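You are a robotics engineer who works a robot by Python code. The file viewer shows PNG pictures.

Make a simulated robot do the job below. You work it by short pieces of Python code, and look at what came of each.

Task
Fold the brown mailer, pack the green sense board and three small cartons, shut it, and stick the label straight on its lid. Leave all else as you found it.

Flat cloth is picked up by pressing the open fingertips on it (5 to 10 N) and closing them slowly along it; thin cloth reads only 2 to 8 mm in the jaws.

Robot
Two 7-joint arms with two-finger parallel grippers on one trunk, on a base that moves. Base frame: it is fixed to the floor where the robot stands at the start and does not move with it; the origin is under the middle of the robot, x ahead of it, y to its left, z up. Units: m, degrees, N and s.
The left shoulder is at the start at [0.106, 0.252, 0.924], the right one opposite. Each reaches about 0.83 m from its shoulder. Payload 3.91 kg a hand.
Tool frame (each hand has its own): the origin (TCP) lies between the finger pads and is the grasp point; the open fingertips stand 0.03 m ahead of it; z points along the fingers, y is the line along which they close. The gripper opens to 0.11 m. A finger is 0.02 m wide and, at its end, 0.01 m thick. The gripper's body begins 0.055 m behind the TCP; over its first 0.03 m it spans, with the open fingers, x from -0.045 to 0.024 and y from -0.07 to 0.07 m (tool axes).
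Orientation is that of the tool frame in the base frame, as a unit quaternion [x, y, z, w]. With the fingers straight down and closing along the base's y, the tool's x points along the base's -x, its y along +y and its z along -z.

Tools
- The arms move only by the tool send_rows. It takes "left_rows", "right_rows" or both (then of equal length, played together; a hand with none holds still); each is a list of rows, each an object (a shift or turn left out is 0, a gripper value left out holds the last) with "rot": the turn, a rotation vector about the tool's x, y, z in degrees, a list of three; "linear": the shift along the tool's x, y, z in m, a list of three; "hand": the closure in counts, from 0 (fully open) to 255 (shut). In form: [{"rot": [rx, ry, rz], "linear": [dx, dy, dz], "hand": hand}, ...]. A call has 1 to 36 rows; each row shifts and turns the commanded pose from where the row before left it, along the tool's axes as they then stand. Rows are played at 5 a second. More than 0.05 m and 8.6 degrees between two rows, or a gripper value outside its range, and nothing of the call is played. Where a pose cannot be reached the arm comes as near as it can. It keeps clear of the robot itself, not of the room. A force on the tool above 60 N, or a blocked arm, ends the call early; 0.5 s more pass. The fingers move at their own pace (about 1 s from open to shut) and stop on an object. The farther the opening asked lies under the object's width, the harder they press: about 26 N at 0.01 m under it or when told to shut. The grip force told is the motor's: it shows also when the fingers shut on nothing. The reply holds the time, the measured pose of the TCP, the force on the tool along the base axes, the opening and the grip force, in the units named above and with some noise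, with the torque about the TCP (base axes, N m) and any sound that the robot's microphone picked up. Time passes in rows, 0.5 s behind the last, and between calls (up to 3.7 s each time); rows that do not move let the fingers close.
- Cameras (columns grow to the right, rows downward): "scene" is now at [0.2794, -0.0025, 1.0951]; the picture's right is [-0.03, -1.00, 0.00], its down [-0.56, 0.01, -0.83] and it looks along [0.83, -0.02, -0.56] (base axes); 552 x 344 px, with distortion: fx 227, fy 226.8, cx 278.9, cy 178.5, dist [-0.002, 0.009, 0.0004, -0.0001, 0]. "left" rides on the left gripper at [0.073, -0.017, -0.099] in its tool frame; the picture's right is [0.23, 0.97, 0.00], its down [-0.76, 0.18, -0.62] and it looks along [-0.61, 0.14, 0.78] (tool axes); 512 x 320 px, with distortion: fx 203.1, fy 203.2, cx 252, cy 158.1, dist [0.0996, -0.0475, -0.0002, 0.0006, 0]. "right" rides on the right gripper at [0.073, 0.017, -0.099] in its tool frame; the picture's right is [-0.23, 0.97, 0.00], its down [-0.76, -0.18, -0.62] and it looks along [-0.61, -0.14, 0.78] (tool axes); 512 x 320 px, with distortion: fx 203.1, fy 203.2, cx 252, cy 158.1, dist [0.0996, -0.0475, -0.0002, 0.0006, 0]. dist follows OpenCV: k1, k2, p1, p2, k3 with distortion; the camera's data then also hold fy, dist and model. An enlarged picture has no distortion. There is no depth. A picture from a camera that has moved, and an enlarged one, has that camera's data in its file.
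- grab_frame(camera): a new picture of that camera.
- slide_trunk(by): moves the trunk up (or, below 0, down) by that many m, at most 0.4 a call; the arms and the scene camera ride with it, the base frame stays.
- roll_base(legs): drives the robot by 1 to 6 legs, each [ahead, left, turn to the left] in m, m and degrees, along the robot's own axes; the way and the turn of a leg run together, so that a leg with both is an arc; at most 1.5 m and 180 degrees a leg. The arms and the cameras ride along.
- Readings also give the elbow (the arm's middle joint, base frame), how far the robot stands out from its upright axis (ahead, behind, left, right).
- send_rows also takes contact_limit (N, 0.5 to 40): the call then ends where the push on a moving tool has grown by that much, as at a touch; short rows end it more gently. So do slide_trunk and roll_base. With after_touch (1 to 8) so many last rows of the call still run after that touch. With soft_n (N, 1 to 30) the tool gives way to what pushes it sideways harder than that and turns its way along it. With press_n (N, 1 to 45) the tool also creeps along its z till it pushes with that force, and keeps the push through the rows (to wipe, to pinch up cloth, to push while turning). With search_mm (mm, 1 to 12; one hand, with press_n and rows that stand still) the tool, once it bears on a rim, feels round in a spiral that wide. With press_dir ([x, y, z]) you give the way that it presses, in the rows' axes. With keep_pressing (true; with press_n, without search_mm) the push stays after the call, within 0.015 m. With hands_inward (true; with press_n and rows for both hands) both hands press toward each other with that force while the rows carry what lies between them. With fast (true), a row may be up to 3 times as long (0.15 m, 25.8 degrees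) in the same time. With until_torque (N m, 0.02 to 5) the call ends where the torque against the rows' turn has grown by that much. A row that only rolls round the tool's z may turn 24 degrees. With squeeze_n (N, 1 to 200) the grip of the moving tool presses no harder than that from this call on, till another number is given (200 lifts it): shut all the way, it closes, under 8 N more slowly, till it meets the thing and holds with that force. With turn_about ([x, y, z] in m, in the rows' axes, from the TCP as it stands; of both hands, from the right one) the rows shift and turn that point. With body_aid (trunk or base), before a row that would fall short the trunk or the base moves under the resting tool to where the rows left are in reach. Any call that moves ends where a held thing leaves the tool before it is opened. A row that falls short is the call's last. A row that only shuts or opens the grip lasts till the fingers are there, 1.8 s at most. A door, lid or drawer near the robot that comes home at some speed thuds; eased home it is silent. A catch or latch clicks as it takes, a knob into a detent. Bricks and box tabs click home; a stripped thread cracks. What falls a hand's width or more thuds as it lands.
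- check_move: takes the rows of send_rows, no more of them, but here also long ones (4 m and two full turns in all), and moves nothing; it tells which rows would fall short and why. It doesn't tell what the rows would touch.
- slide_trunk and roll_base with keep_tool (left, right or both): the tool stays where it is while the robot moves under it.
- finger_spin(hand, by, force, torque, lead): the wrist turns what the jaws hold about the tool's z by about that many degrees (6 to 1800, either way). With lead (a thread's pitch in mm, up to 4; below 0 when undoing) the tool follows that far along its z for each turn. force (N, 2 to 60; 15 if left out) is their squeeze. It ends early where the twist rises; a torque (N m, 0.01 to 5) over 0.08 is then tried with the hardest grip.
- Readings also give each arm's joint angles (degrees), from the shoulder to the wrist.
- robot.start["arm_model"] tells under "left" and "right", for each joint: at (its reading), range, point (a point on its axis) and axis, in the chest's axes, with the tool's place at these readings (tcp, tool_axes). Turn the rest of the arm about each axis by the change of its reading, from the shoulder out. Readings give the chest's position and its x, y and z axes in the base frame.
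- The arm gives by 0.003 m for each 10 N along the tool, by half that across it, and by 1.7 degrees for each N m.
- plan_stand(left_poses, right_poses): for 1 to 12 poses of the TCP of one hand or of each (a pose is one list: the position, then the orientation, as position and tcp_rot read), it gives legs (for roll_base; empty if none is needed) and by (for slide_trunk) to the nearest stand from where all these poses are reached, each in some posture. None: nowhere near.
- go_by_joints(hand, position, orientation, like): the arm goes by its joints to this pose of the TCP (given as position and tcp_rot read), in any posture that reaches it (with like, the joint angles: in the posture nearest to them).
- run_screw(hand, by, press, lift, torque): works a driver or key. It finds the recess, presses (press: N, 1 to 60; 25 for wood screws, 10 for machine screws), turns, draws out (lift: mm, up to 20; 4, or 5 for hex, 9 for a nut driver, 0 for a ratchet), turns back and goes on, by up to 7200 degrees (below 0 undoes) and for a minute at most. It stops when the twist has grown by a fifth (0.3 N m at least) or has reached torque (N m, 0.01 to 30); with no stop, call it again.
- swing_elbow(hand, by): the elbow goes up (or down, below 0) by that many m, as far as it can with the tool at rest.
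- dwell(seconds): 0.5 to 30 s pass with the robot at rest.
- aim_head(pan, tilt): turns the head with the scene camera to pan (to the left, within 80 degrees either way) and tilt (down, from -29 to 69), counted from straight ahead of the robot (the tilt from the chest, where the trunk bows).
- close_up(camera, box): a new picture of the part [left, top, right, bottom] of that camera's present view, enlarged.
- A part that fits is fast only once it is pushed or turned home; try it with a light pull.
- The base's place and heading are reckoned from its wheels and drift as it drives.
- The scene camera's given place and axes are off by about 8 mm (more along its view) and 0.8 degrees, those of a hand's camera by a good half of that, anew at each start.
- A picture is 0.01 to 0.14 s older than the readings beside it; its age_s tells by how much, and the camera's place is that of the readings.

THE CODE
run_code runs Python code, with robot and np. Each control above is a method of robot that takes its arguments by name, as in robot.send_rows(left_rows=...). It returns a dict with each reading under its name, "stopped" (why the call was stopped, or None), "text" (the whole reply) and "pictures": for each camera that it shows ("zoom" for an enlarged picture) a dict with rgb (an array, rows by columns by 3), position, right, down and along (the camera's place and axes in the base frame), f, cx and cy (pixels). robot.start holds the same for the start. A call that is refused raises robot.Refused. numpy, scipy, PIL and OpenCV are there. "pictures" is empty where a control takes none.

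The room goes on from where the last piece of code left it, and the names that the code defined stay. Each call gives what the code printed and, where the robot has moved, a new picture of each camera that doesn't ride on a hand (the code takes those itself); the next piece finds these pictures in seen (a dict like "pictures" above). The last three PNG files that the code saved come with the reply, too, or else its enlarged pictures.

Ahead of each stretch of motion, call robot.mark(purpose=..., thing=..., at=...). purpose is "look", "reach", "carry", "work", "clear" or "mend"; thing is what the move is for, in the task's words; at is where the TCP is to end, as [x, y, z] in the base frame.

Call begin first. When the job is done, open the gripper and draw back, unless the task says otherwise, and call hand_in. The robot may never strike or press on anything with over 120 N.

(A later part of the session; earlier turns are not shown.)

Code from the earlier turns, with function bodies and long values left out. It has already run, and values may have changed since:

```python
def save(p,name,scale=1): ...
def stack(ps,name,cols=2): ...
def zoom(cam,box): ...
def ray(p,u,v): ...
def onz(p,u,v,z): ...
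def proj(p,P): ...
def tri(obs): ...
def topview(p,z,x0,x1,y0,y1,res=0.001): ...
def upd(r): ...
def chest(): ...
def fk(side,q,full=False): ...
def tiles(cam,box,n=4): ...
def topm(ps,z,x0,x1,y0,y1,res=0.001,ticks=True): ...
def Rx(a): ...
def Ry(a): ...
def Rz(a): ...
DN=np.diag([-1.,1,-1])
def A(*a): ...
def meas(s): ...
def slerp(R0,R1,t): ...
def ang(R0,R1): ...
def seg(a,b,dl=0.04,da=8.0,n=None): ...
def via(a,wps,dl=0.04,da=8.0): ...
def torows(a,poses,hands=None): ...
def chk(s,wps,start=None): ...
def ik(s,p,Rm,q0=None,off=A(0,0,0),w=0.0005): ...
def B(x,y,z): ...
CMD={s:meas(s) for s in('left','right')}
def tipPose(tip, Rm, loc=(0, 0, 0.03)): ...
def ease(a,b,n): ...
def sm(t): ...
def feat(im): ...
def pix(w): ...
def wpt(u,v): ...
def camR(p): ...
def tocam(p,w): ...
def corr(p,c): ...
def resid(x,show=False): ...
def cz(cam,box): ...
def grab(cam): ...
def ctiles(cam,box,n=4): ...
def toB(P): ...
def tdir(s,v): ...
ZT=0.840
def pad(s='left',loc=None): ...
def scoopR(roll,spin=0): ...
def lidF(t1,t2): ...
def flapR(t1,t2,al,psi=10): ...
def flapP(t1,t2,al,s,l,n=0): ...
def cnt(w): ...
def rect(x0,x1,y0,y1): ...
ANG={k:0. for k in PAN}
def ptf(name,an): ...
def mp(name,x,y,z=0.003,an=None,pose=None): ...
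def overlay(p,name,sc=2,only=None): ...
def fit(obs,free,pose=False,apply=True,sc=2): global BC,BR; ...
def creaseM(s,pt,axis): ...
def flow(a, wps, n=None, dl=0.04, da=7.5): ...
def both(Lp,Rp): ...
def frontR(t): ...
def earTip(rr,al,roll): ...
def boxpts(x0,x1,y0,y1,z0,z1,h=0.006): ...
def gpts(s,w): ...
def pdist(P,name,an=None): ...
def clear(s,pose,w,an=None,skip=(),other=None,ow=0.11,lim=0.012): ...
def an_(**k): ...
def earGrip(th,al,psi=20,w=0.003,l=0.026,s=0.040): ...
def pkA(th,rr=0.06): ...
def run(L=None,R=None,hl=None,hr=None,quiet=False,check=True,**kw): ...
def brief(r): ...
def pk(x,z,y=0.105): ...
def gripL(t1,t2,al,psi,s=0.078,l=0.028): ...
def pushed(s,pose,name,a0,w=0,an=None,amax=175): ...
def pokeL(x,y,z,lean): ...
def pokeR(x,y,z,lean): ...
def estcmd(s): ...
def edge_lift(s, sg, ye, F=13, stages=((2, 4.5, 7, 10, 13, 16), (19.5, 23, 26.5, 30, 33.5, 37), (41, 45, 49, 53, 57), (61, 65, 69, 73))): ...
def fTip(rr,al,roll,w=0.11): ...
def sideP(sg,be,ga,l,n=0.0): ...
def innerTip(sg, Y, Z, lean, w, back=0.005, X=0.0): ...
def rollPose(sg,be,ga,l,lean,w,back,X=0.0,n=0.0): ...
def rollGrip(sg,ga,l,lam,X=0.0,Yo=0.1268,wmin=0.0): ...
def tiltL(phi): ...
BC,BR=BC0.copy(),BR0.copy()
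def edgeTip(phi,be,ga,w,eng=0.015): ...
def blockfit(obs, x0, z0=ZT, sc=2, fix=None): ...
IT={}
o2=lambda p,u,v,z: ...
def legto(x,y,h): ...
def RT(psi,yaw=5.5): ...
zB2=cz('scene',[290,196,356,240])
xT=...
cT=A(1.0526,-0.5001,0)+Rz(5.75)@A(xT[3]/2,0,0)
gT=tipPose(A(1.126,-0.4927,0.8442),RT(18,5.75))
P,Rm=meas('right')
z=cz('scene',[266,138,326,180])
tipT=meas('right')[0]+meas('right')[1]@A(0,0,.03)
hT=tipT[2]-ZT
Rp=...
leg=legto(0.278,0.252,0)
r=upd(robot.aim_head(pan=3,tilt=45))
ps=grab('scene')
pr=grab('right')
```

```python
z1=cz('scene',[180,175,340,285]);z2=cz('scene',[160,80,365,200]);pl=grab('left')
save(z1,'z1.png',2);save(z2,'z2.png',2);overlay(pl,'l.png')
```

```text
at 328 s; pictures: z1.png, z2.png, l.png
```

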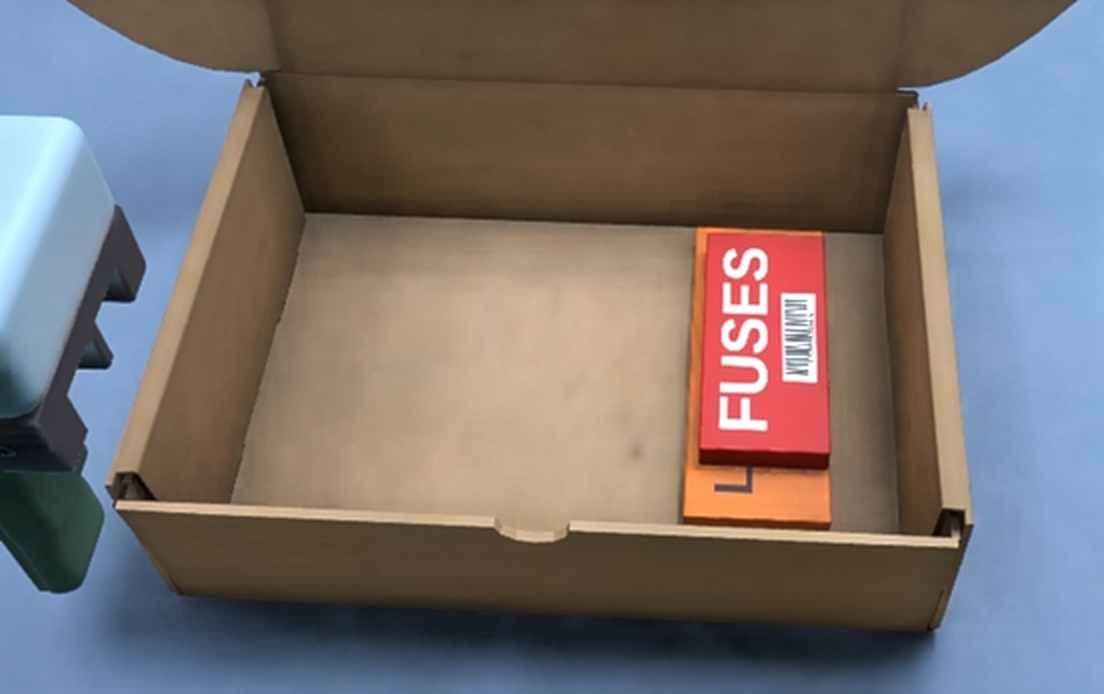

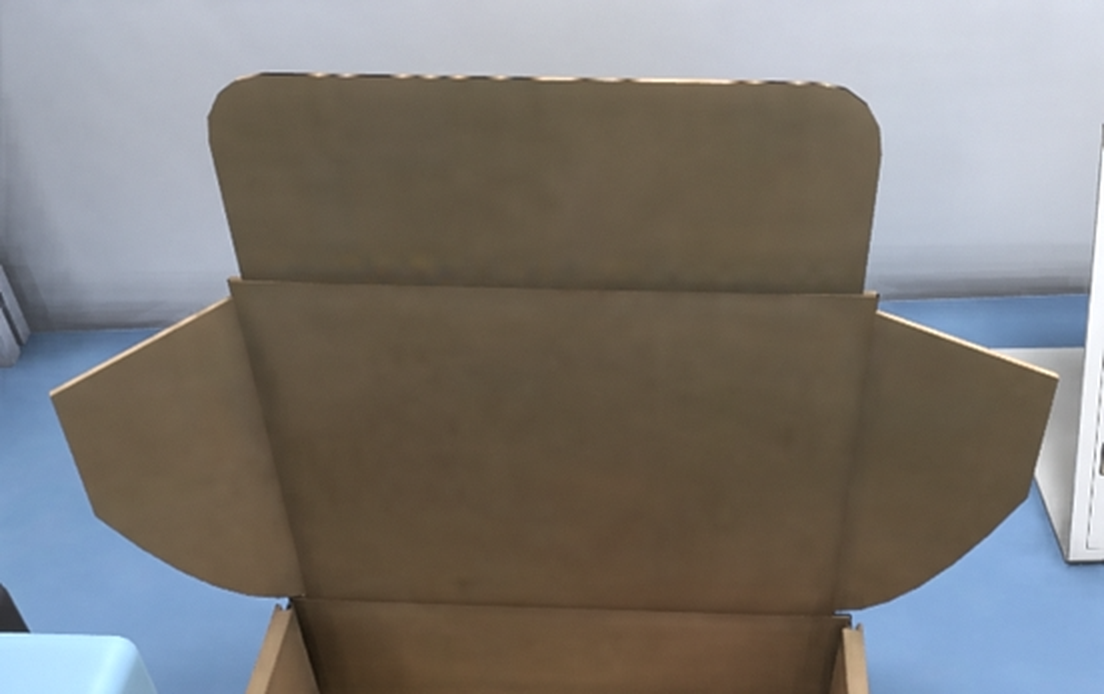

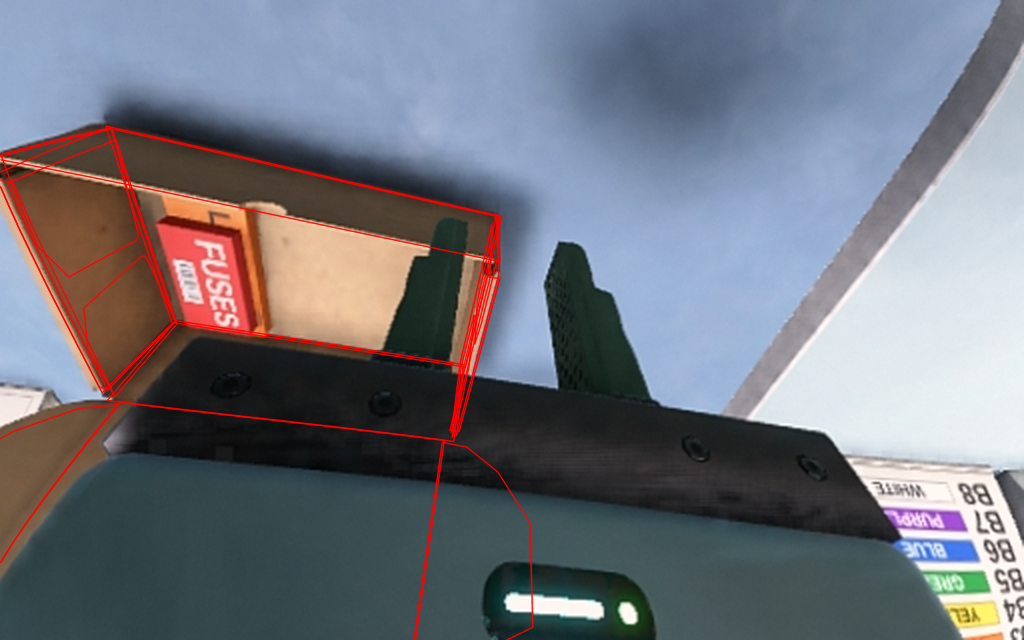

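```python
obs=[(z1,(305,211),'base',0.078,0.1178),(z1,(883,235),'base',0.078,-0.1178),(z1,(180,594),'base',-0.0805,0.123,0.0),(z1,(932,631),'base',-0.0805,-0.123,0.0),
 (z1,(118,501),'front',-0.158,0.1225),(z1,(958,538),'front',-0.158,-0.1225),(z1,(106,487),'outL',-0.0787,0.2055,0.0),(z1,(973,527),'outR',-0.0787,-0.2055,0.0),(z1,(933,106),'outR',0.0787,-0.2055,0.0),
 (z2,(229,280),'lid',0.3115,0.1147),(z2,(878,296),'lid',0.3115,-0.1147),(z2,(51,396),'dustL',0.28,0.184),(z2,(94,513),'dustL',0.226,0.184),(z2,(1058,379),'dustR',0.28,-0.184),(z2,(1027,497),'dustR',0.226,-0.184),(z2,(851,616),'back',0.16,-0.1225)]
ANG.update(dustR=5)
fit(obs,['front','back','lid','outL','outR','dustL','dustR'],pose=True)
print('pile',[toB(o2(z1,u,v,ZT+0.014)).round(4).tolist() for u,v in[(696,228),(683,517),(830,521)]],[toB(o2(z1,u,v,ZT+0.026)).round(4).tolist() for u,v in[(707,233),(700,449),(829,453)]])
```

```text
{'front': np.float64(85.9), 'back': np.float64(85.7), 'lid': np.float64(-1.6), 'outL': np.float64(90.3), 'outR': np.float64(89.4), 'dustL': np.float64(23.9), 'dustR': np.float64(-0.1)} [0.7287 0.3036 0.4758] res mm [1.1 0.4 2.9 2.9 0.7 0.1 1.8 2.1 0.4 0.6 0.6 0.5 0.5 0.3 0.1 0.1]
pile [[0.0697, -0.0421, 0.014], [-0.05, -0.0423, 0.014], [-0.049, -0.0918, 0.014]] [[0.0588, -0.0467, 0.026], [-0.0311, -0.0473, 0.026], [-0.0306, -0.0911, 0.026]]
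at 328 s; pictures: none, as the robot has not moved
```

```python
RN=BR@DN
yb=np.degrees(np.arctan2(BR[1,0],BR[0,0]))
RP=RT(18,90+yb)
def tp(x,y,z): return tipPose(B(x,y,z),RP)
Rp=flow(CMD['right'],[tipPose(B(-0.04,-0.14,0.145),RT(18,78)),tp(0.0,0.012,0.125),tp(0.003,0.034,0.085),tp(0.003,0.034,0.003+hT+0.028)],dl=0.035)
for p in Rp: print(toB(p[0]).round(3),clear('right',p,0.055,ow=0.032))
robot.mark(purpose='carry',thing='small carton (THERMAL PADS)',at=tp(0.003,0.034,0.003+hT)[0].tolist())
r=run(R=Rp)
pr=grab('right');z1=cz('scene',[180,175,340,285]);overlay(pr,'r.png');save(z1,'z1.png',2)
print(pad('right',(0,0,.03)))
```

```text
[-0.082 -0.323  0.18 ] {'tab': 0.148}
[-0.075 -0.29   0.179] {'tab': 0.148}
[-0.068 -0.258  0.179] {'tab': 0.147}
[-0.061 -0.225  0.177] {'tab': 0.146}
[-0.053 -0.193  0.176] {'tab': 0.144}
[-0.045 -0.16   0.174] {'tab': 0.143}
[-0.036 -0.127  0.172] {'tab': 0.141}
[-0.026 -0.092  0.17 ] {'tab': 0.138}
[-0.015 -0.056  0.166] {'tab': 0.135}
[-0.006 -0.025  0.161] {'tab': 0.13}
[-0.     0.001  0.154] {'tab': 0.123}
[0.003 0.021 0.13 ] {'tab': 0.098}
[0.003 0.025 0.096] {'tab': 0.065}
[0.003 0.025 0.062] {'tab': 0.031}
t=331.0 
 l B=[-0.1293  0.1188  0.1795] F=[-0.6, -0.1, -0.1] T=[-0.02, -0.02, 0.02] w=0.0318 g=0 q=[116, 48, -75, 140, -78, 100, -86] 
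 r B=[0.0024 0.0231 0.0634] F=[-0.5, -0.7, -1.3] T=[0.0, -0.01, 0.0] w=0.0544 g=24 q=[114, 10, -98, 94, -90, 64, -6]
 >> stops so far: 1, the hardest at 81 N
[0.0024 0.0324 0.0349]
at 331 s; pictures: scene, r.png, z1.png
```

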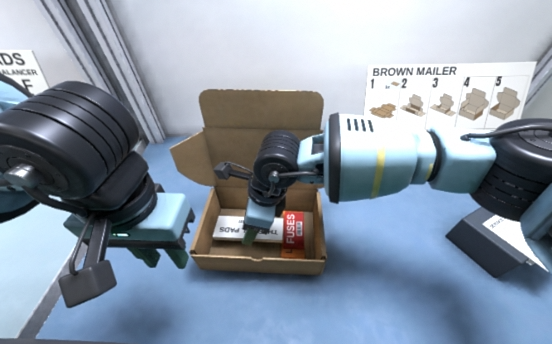

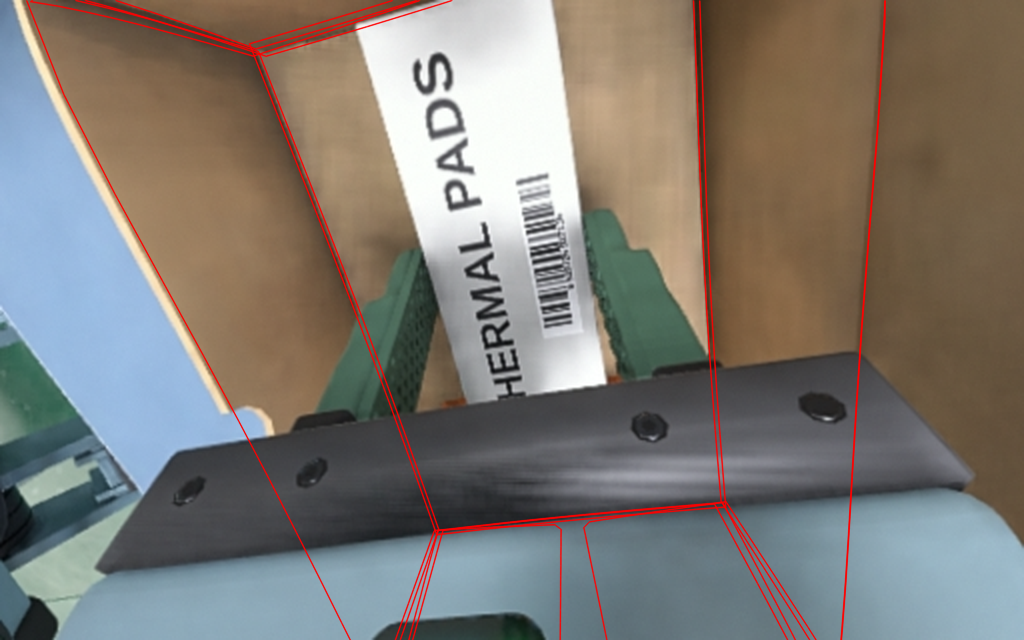

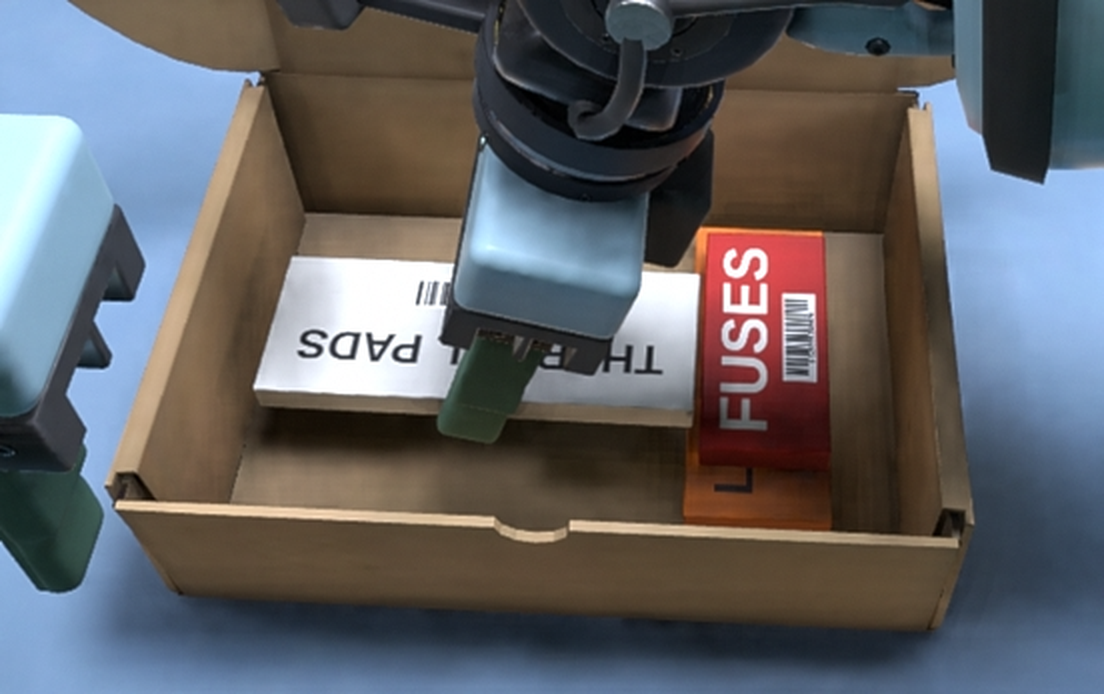

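```python
zt=ZT+pad('right',(0,0,.03))[2]-hT+0.011
print([toB(o2(z1,u,v,zt)).round(4).tolist() for u,v in[(290,256),(254,389),(700,274),(693,410)]],toB(o2(pr,356,24,zt)))
```

```text
[[0.0291, 0.105, 0.0432], [-0.0253, 0.1044, 0.0432], [0.0281, -0.0449, 0.0432], [-0.0262, -0.0446, 0.0432]] [-0.0249  0.1086  0.0432]
at 331 s; pictures: none, as the robot has not moved
```

```python
y_=0.0324+0.0042
r=run(R=[tp(0.003,y_+0.0015,0.003+hT+0.019),tp(0.003,y_+0.001,0.003+hT+0.012)],quiet=True);print(pad('right',(0,0,.03)))
r=run(R=seg(CMD['right'],tp(0.003,y_+0.001,0.003+hT-0.004),dl=0.003),contact_limit=3.5);print(pad('right',(0,0,.03)))
z1=cz('scene',[180,175,340,285]);save(z1,'z1.png',2)
```

```text
[0.0025 0.0363 0.018 ]
t=333.5 
 l B=[-0.1295  0.1188  0.1793] F=[-0.1, 0.0, -0.1] T=[-0.03, 0.04, -0.02] w=0.0318 g=0 q=[116, 48, -75, 140, -78, 100, -86] 
 r B=[0.0029 0.0271 0.0346] F=[0.5, 0.3, 1.1] T=[-0.05, -0.03, 0.0] w=0.0544 g=24 q=[111, 9, -100, 92, -93, 62, -7]
 >> stops so far: 1, the hardest at 81 N | stopped in row 6 (right hand): the force on the tool changed by as much as was asked; the commanded pose now lies on the row's line, as far along as the tool got
[0.0028 0.0364 0.0061]
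at 334 s; pictures: scene, z1.png
```

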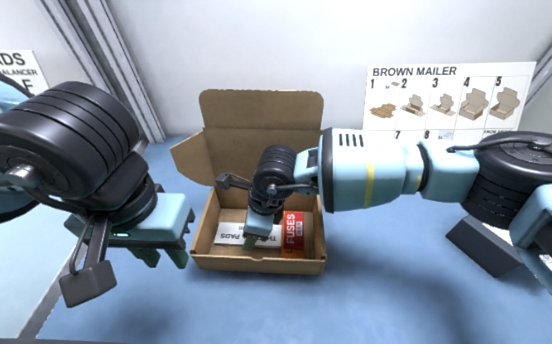

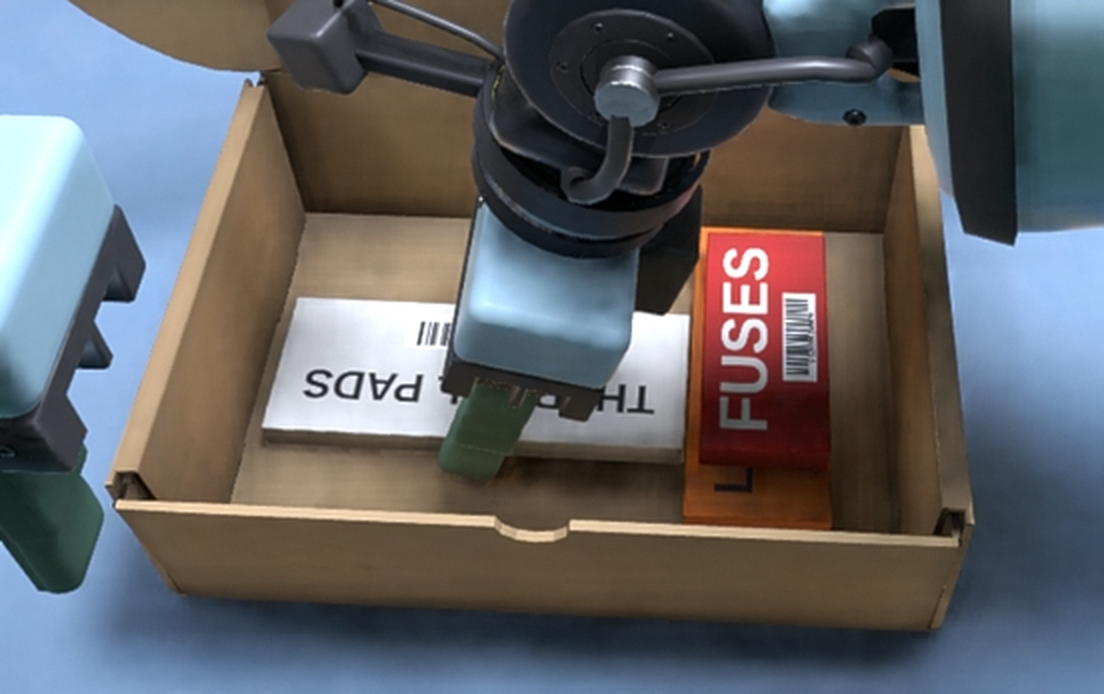

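```python
BC=BC+A(0.001,0.003,0)
a=CMD['right'];CMD['left']=meas('left')
RB=RT(-12,102)
gB=tipPose(A(0.8405,-0.4435,0.8432),RB)
print([np.round(v,3).tolist() for v in ik('right',*gB,q0=[110,70,-100,40,-80,80,-80])])
Rp=[a,a,(a[0]+A(0,-0.002,0.014),a[1])]
Rp+=flow(Rp[-1],[tp(0.0,0.02,0.10),tipPose(B(-0.015,-0.10,0.145),RT(12,92)),(A(0.76,-0.2,1.0),RT(-4,98)),(gB[0]+A(-0.006,0.026,0.085),RB),(gB[0]+A(-0.003,0.012,0.05),RB)],dl=0.044)
Lp=flow(CMD['left'],[innerTip(1,0.25,0.18,25,0.01,0.01,-0.04)],n=len(Rp)-6);Lp=[CMD['left']]*6+Lp
print(len(Rp),both(Lp,Rp))
for p in Rp[:10]: print(toB(p[0]).round(3),clear('right',p,0.066,ow=0.032))
robot.mark(purpose='reach',thing='green sense board',at=gB[0].tolist())
r=run(L=Lp,R=Rp,hr=[cnt(0.066)]*8+[cnt(0.07)],hl=[cnt(0.032)]*6+[255])
pr=grab('right');save(pr,'r.png',2)
```

```text
[[109.543, 51.985, -102.345, 29.135, -86.841, 71.352, -123.123], 0.0, 0.0, [0.566, -0.25, 1.115]]
24 every row is in reach
[0.002 0.024 0.035] {'tab': 0.003, 'f:base': 0.0}
[0.002 0.024 0.035] {'tab': 0.003, 'f:base': 0.0}
[0.002 0.022 0.049] {'tab': 0.017}
[0.001 0.019 0.097] {'tab': 0.065}
[-0.    0.01  0.13] {'tab': 0.098}
[-0.005 -0.017  0.152] {'tab': 0.12}
[-0.011 -0.062  0.168] {'tab': 0.137}
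[-0.015 -0.107  0.174] {'tab': 0.143}
[-0.014 -0.148  0.174] {'tab': 0.143}
[-0.013 -0.189  0.174] {'tab': 0.142}
t=339.1 
 l B=[-0.0396  0.2781  0.2023] F=[0.8, 0.2, -0.5] T=[0.02, 0.02, -0.05] w=0.0002 g=20 q=[105, 79, -66, 116, -66, 87, -141] 
 r B=[ 0.1029 -0.7333  0.082 ] F=[0.9, 0.1, -0.3] T=[0.01, -0.02, -0.01] w=0.0695 g=0 q=[113, 56, -95, 39, -95, 78, -119]
 >> stops so far: 1, the hardest at 81 N
at 339 s; pictures: scene, r.png
```

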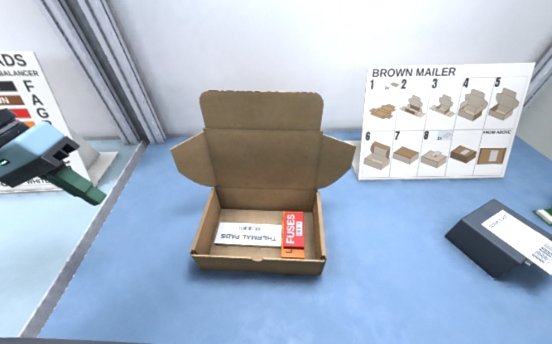

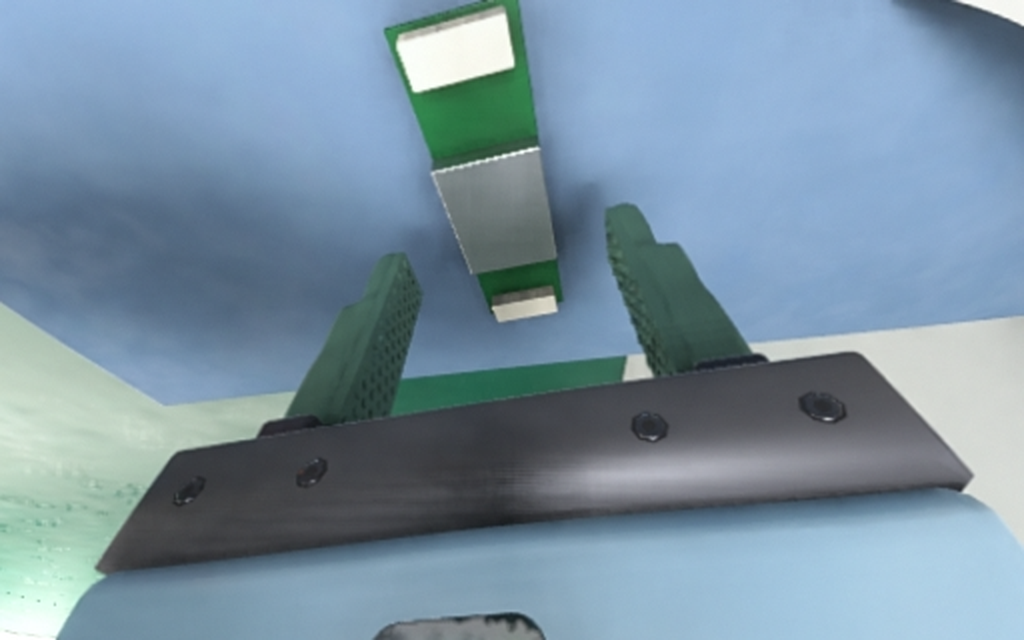

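```python
x=blockfit([(pr,(432,172),(-1,-1,1)),(pr,(540,148),(-1,1,1)),(pr,(557,258),(1,1,1)),(pr,(471,275),(1,-1,1))],[.84,-.4435,-78,.058,.044,.011],fix=[5])
RB=RT(-12,x[2]+180)
gB=tipPose(A(x[0],x[1],0.8430),RB)
Rp=[(gB[0]+A(-0.05*dz,0.22*dz,dz),RB) for dz in(0.025,0.008,0.0,0.0,0.0,0.0)]
r=run(R=Rp,hr=[cnt(0.066),cnt(0.06),cnt(0.056),cnt(0.0375),cnt(0.0375),cnt(0.0375)])
tipB=meas('right')[0]+meas('right')[1]@A(0,0,.03);print(tipB)
pr=grab('right');save(pr,'r.png',2)
```

```text
[0.8391, -0.446, -78.5328, 0.0586, 0.0442, 0.011] res [0.3 0.2 0.3 0.3]
t=341.0 
 l B=[-0.0398  0.2779  0.2021] F=[0.2, -0.6, -0.3] T=[0.0, 0.0, -0.03] w=0.0002 g=20 q=[107, 79, -66, 116, -66, 88, -140] 
 r B=[ 0.1049 -0.7469  0.031 ] F=[-1.7, -1.1, 2.2] T=[0.0, 0.01, 0.06] w=0.0448 g=16 q=[108, 50, -94, 25, -92, 74, -126]
 >> stops so far: 1, the hardest at 81 N
[ 0.842  -0.4453  0.8416]
at 341 s; pictures: scene, r.png
```

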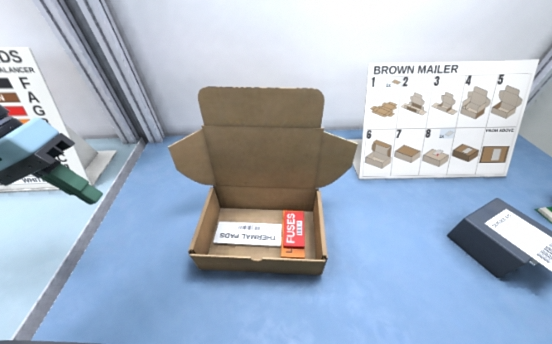

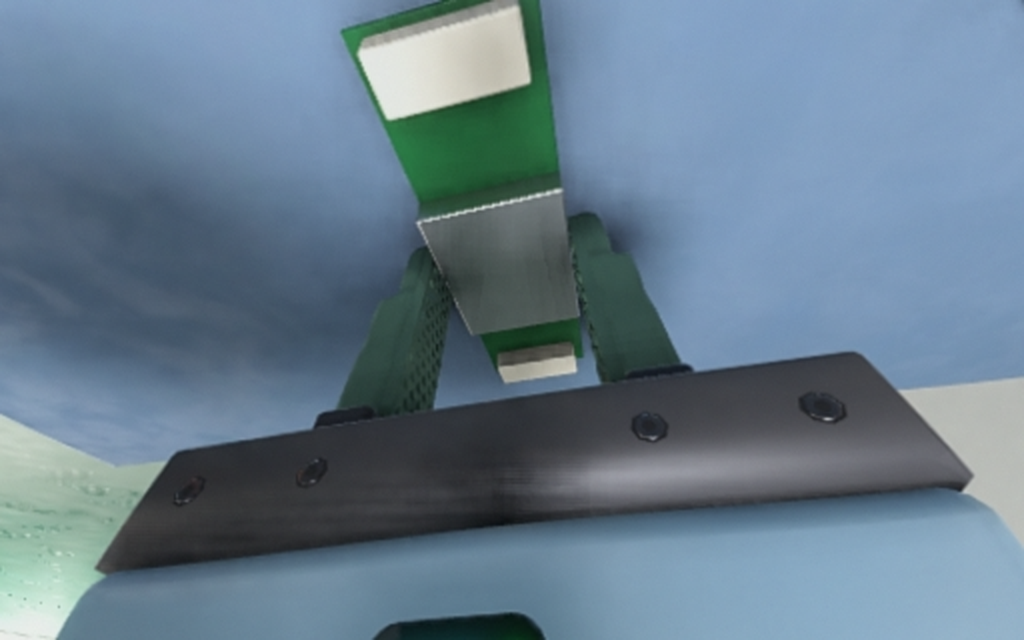

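```python
hB=tipB[2]-ZT
RP=RT(-12,90+yb)
def tp(x,y,z): return tipPose(B(x,y,z),RP)
Rp=flow(CMD['right'],[(gB[0]+A(-0.004,0.008,0.04),RB),tipPose(A(0.80,-0.36,0.975),RT(-12,100)),tipPose(A(0.72,0.02,0.985),RT(-12,94)),tp(-0.004,-0.03,0.135),tp(0.001,0.030,0.095),tp(0.0015,0.033,0.014+hB+0.02)],dl=0.042)
for p in Rp[-9:]: print(toB(p[0]).round(3),clear('right',p,0.045,ow=0.0))
robot.mark(purpose='carry',thing='green sense board',at=tp(0.0015,0.033,0.014+hB)[0].tolist())
r=run(R=Rp)
pr=grab('right');z1=cz('scene',[180,175,340,285]);overlay(pr,'r.png');save(z1,'z1.png',2)
print(pad('right',(0,0,.03)))
```

```text
[-0.011 -0.219  0.174] {'tab': 0.142}
[-0.01  -0.177  0.173] {'tab': 0.142}
[-0.009 -0.135  0.172] {'tab': 0.14}
[-0.007 -0.093  0.17 ] {'tab': 0.138}
[-0.005 -0.053  0.167] {'tab': 0.136}
[-0.004 -0.015  0.163] {'tab': 0.131}
[-0.     0.026  0.141] {'tab': 0.109}
[0.001 0.038 0.109] {'tab': 0.078}
[0.001 0.039 0.065] {'tab': 0.034}
t=346.1 
 l B=[-0.0394  0.2778  0.2025] F=[0.0, 0.3, -1.0] T=[0.03, 0.03, 0.03] w=0.0002 g=20 q=[107, 79, -66, 116, -66, 88, -140] 
 r B=[0.0005 0.0385 0.0643] F=[-0.5, 0.0, -0.4] T=[0.02, 0.02, 0.03] w=0.0448 g=16 q=[117, -11, -100, 73, -88, 92, -8]
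 >> stops so far: 1, the hardest at 81 N
[0.0006 0.0323 0.0349]
at 346 s; pictures: scene, r.png, z1.png
```

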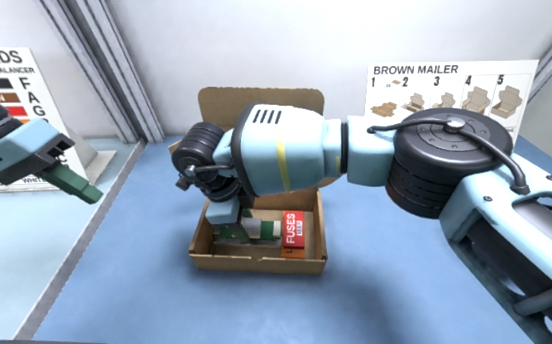

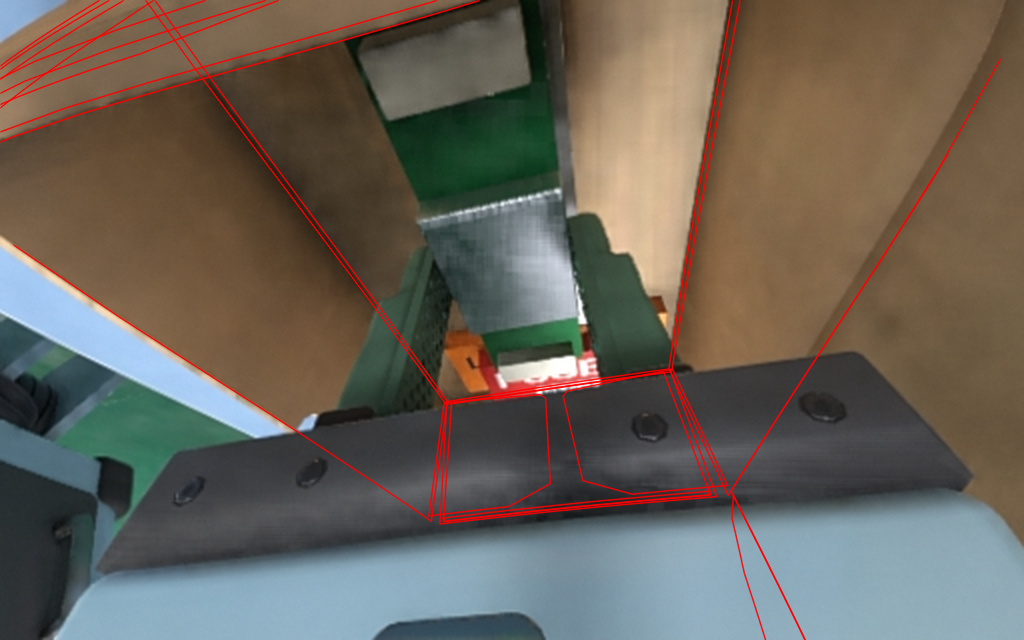

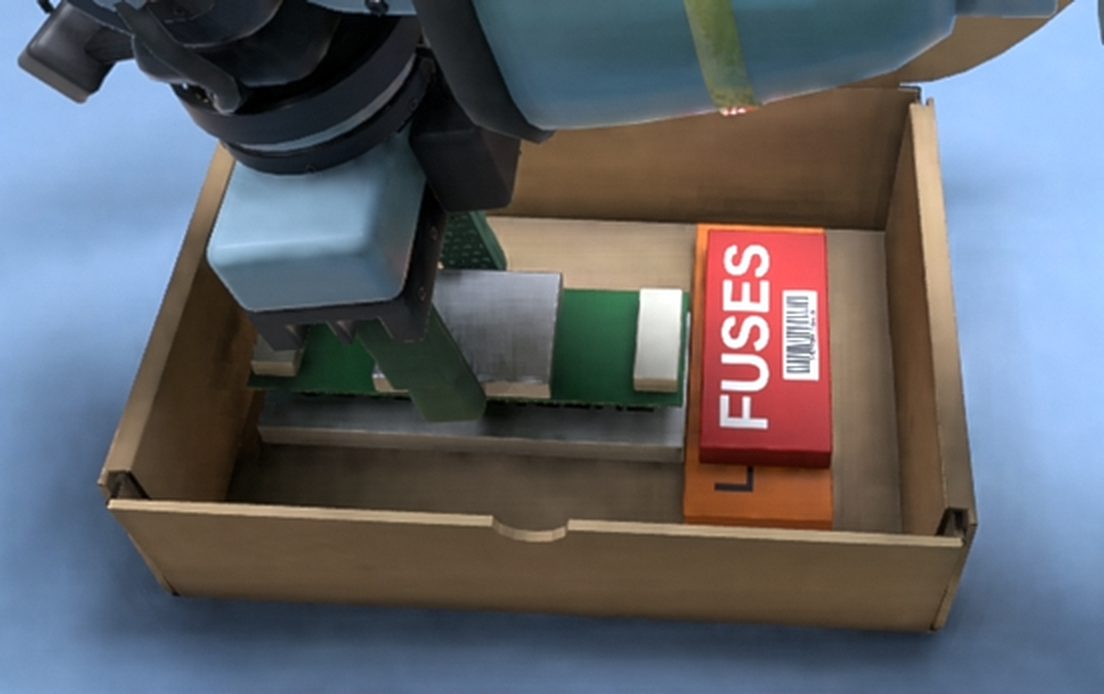

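```python
r=run(R=[tp(0.002,0.032,0.014+hB+0.008)],quiet=True)
r=run(R=seg(CMD['right'],tp(0.002,0.032,0.014+hB-0.004),dl=0.003),contact_limit=3);print(pad('right',(0,0,.03)))
assert pad('right',(0,0,.03))[2]<0.019
LEAN=42
def dustEdge(sg,al,s=0.104,l=0.07,z=0.0015,**k):
    n='dust'+('L' if sg>0 else 'R');an=an_(**{n:al},**k);return toB(mp(n,0.16+s,sg*(0.114+l),z,an)),an
def fing(sg,P,lean=LEAN): return innerTip(sg,P[1],P[2],lean,0.0,0.01,P[0])
eL=dustEdge(1,ANG['dustL'])[0];eR=dustEdge(-1,ANG['dustR'])[0];print(eL,eR)
preL=fing(1,eL+A(0.003,0.012,0));preR=fing(-1,eR+A(0.003,-0.012,0))
a=CMD['right'];CMD['left']=meas('left')
Rp=[a,a,(a[0]+A(0,0.003,0.014),a[1])]
Rp+=flow(Rp[-1],[tp(0.0,0.035,0.09),tipPose(B(-0.015,-0.06,0.135),RT(0,100)),(B(-0.01,-0.2,0.18),BR@Rx(22)@Rz(-35)@DN),(preR[0]+A(-0.03,-0.025,0),preR[1]),preR],dl=0.044,da=8.3)
Lp=[CMD['left']]*9+flow(CMD['left'],[(preL[0]+A(-0.03,0.03,0),BR@Rx(-38)@DN),preL],n=len(Rp)-9)
print(len(Rp),both(Lp,Rp))
for p,q in zip(Rp,Lp): print(toB(p[0]).round(3),clear('right',p,0.03,other=q,ow=0.0),clear('left',q,0.0,other=p,ow=0.03))
print([np.round(v,2).tolist() for v in ik('left',*preL)],[np.round(v,2).tolist() for v in ik('right',*preR,q0=[120,50,-100,100,-70,60,-130])])
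```

```text
t=348.2 
 l B=[-0.0396  0.2778  0.2023] F=[0.3, -0.4, -0.3] T=[0.02, 0.0, -0.01] w=0.0002 g=20 q=[107, 79, -66, 116, -66, 88, -140] 
 r B=[0.0013 0.0374 0.0459] F=[-0.1, 0.8, 0.0] T=[0.02, 0.0, -0.03] w=0.0448 g=16 q=[115, -11, -102, 72, -89, 91, -8]
 >> stops so far: 1, the hardest at 81 N | stopped in row 5 (right hand): the force on the tool changed by as much as was asked; the commanded pose now lies on the row's line, as far along as the tool got
[0.0013 0.0312 0.0165]
[0.0678 0.178  0.1881] [ 0.0963 -0.184   0.1852]
20 every row is in reach
[0.001 0.037 0.046] {'tab': 0.014} {'tab': 0.171}
[0.001 0.037 0.046] {'tab': 0.014} {'tab': 0.171}
[0.001 0.04  0.06 ] {'tab': 0.028} {'tab': 0.171}
[0.001 0.041 0.105] {'tab': 0.073} {'tab': 0.171}
[-0.002  0.034  0.132] {'tab': 0.101} {'tab': 0.171}
[-0.009 -0.007  0.152] {'tab': 0.121} {'tab': 0.171}
[-0.015 -0.053  0.164] {'tab': 0.133} {'tab': 0.171}
[-0.015 -0.081  0.168] {'tab': 0.137} {'tab': 0.171}
[-0.015 -0.107  0.171] {'tab': 0.139} {'tab': 0.171}
[-0.014 -0.131  0.173] {'tab': 0.139} {'tab': 0.171}
[-0.014 -0.153  0.175] {'tab': 0.14} {'tab': 0.172}
[-0.013 -0.172  0.176] {'tab': 0.14} {'tab': 0.172}
[-0.011 -0.189  0.178] {'tab': 0.141} {'tab': 0.173}
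[-0.009 -0.203  0.181] {'tab': 0.143} {'tab': 0.173}
[-0.003 -0.215  0.185] {'tab': 0.146} {'tab': 0.173}
[ 0.01  -0.228  0.19 ] {'tab': 0.151} {'tab': 0.174}
[ 0.026 -0.238  0.195] {'tab': 0.156} {'tab': 0.174}
[ 0.046 -0.245  0.199] {'tab': 0.16} {'tab': 0.174}
[ 0.068 -0.248  0.201] {'tab': 0.162} {'tab': 0.175}
[ 0.099 -0.224  0.201] {'tab': 0.162, 'f:dustR': 0.001} {'tab': 0.175}
[[103.65, 61.0, -65.07, 93.38, -59.94, 81.21, -147.43], 0.0, 0.0, [0.52, 0.78, 1.11]] [[120.45, 47.55, -89.1, 90.41, -54.63, 66.39, -143.41], 0.0, 0.0, [0.59, -0.23, 1.16]]
at 348 s; pictures: scene
```

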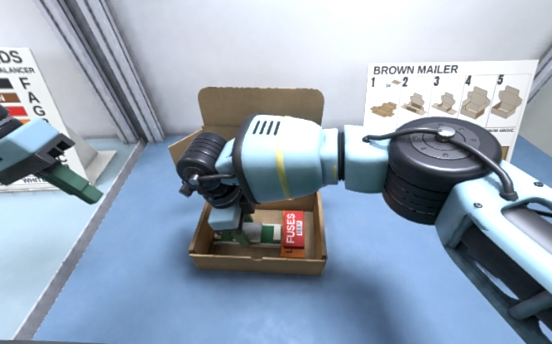

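```python
robot.mark(purpose='clear',thing='green sense board',at=Rp[6][0].tolist())
r=run(R=Rp[:4],hr=cnt(0.055),quiet=True)
robot.mark(purpose='reach',thing='brown mailer',at=preR[0].tolist())
r=run(L=Lp[4:],R=Rp[4:],hr=[cnt(0.055)]*2+[255])
ps=grab('scene');pl=grab('left');pr=grab('right')
overlay(ps,'s.png');overlay(pl,'l.png');overlay(pr,'r.png')
```

```text
t=354.0 
 l B=[0.0715 0.2178 0.2033] F=[-1.0, -0.6, -0.3] T=[-0.02, -0.04, -0.01] w=0.0002 g=20 q=[104, 61, -66, 93, -60, 81, -148] 
 r B=[ 0.099  -0.2227  0.2019] F=[-0.1, -1.1, 0.3] T=[0.02, -0.01, -0.01] w=0.0003 g=21 q=[107, 46, -68, 91, -66, 75, -138]
 >> stops so far: 1, the hardest at 81 N
at 354 s; pictures: scene, s.png, l.png, r.png
```

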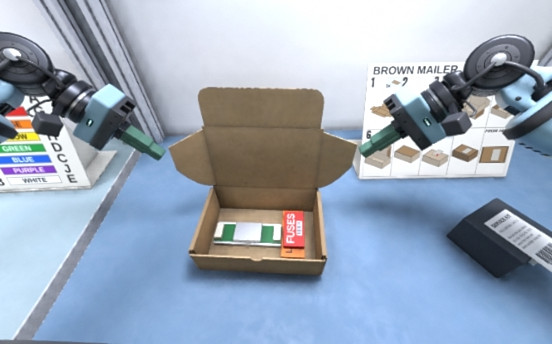

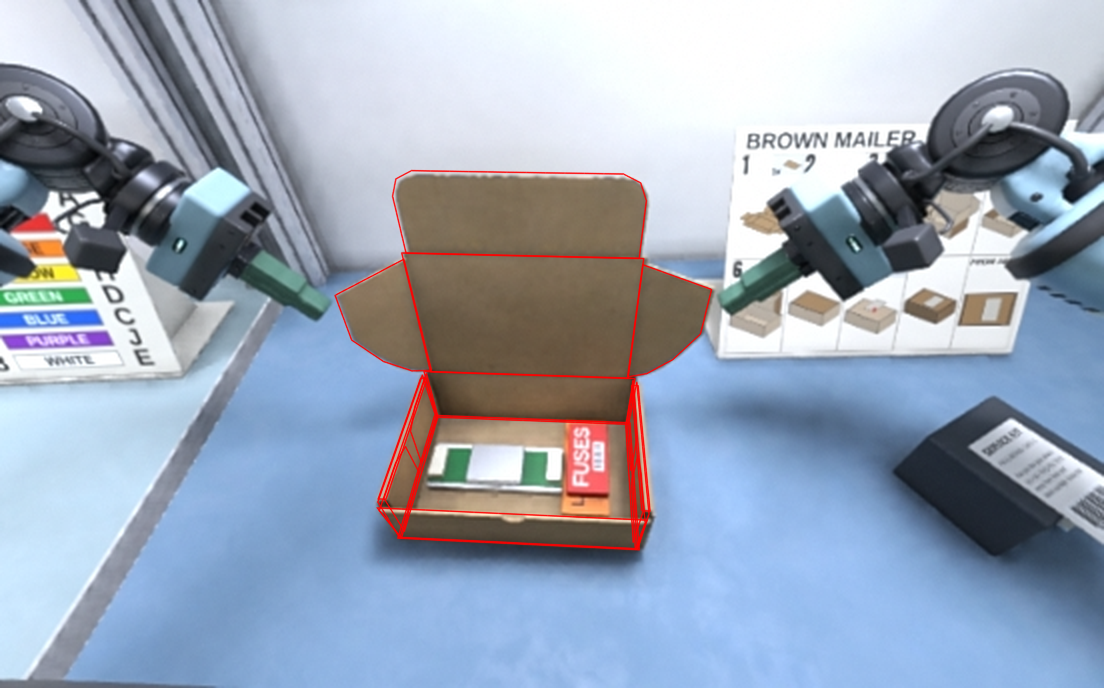

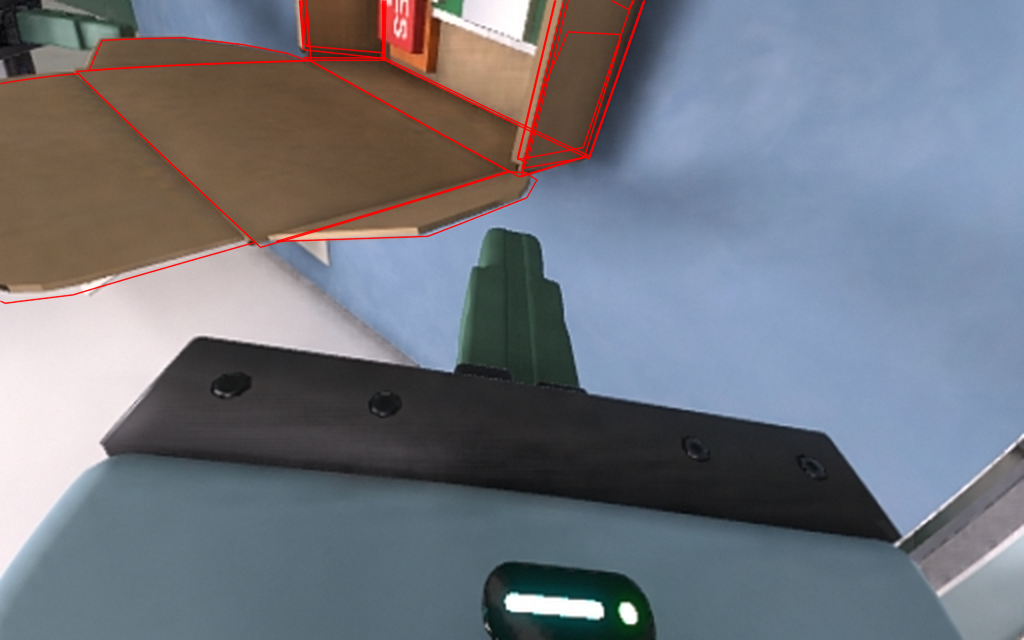

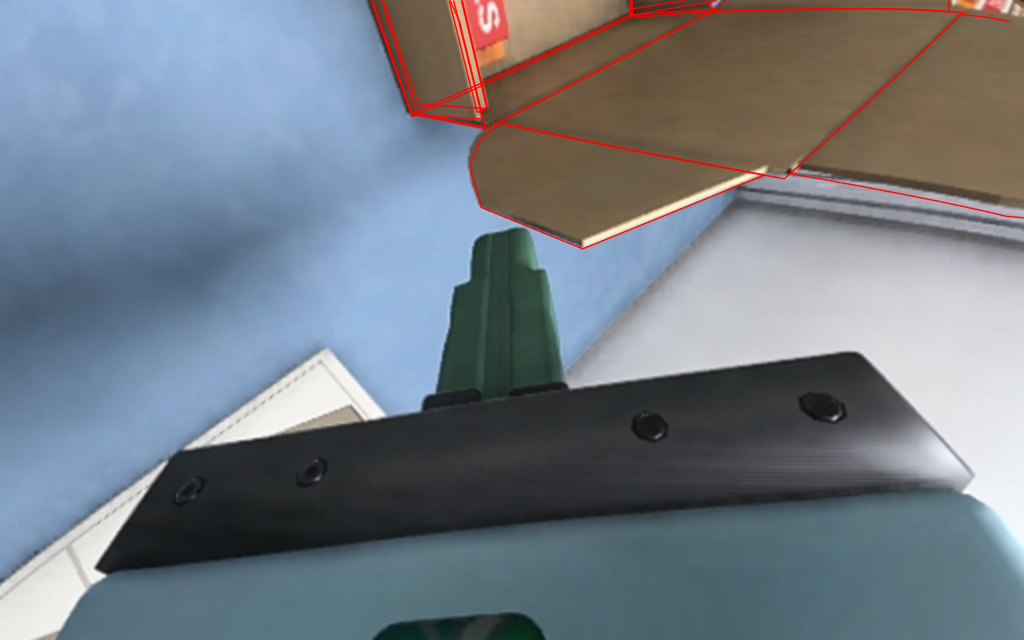

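```python
zl=cz('left',[110,50,310,150]);zr=cz('right',[195,35,415,150])
save(zl,'zl.png',2);save(zr,'zr.png',2)
```

```text
at 354 s; pictures: zl.png, zr.png
```

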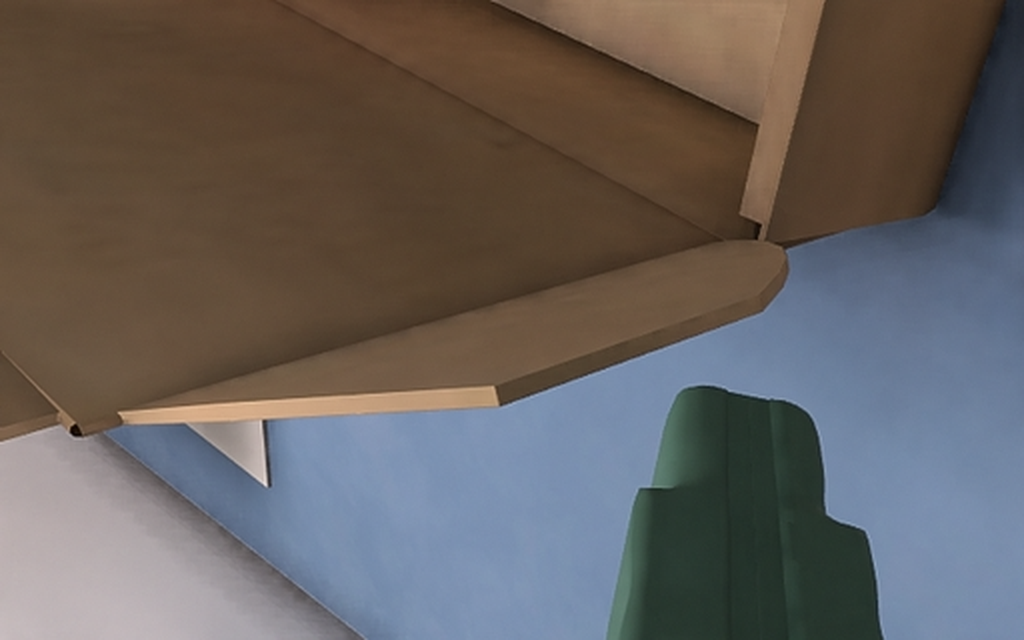

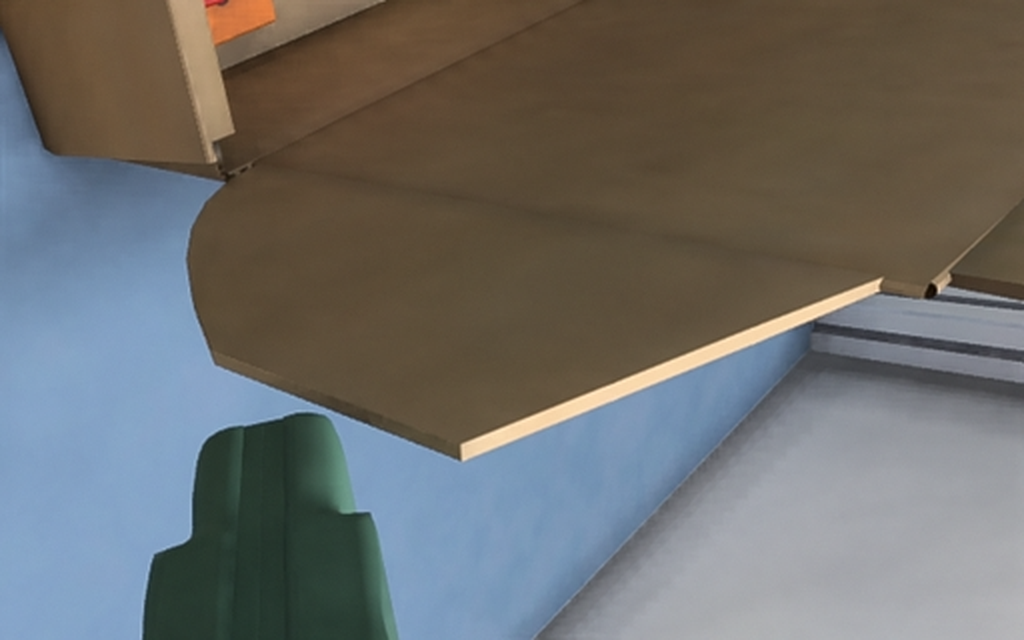

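```python
obs=[(zl,(495,387),'dustL',0.28,0.184),(zl,(499,406),'dustL',0.28,0.184,0.0),(zl,(759,297),'dustL',0.226,0.184),(zl,(76,431),'lid',0.3115,0.1147,0.0015),(zl,(935,208),'outL',0.0787,0.125,0.0),(zl,(740,215),'topL',0.075,0.214,0.0),
 (zr,(462,445),'dustR',0.28,-0.184),(zr,(462,461),'dustR',0.28,-0.184,0.0),(zr,(212,352),'dustR',0.226,-0.184),(zr,(931,292),'lid',0.3115,-0.1147,0.0015),(zr,(46,150),'outR',0.0787,-0.125,0.0),(zr,(235,133),'topR',0.075,-0.214,0.0),
 (pl,(88,70),'dustR',0.28,-0.184),(pl,(102,39),'dustR',0.226,-0.184),(ps,(336,296),'dustL',0.28,0.184),(ps,(711,289),'dustR',0.28,-0.184)]
fit(obs,['back','lid','dustL','dustR'],pose=True)
eL=dustEdge(1,ANG['dustL'])[0];eR=dustEdge(-1,ANG['dustR'])[0];print(eL,eR)
print(pad('left',(0,-.01,.03)),pad('right',(0,.01,.03)))
```

```text
{'back': np.float64(86.3), 'lid': np.float64(-1.1), 'dustL': np.float64(25.3), 'dustR': np.float64(-3.9)} [0.7315 0.3052 0.3231] res mm [ 2.3  2.4  2.   2.1  1.9  1.6  5.8  5.9  6.   2.8  3.1  1.9 22.  52.3  0.4  1.9]
[0.0637 0.1773 0.188 ] [ 0.0982 -0.1838  0.1851]
[0.0691 0.192  0.1875] [ 0.0977 -0.1935  0.1863]
at 354 s; pictures: none, as the robot has not moved
```

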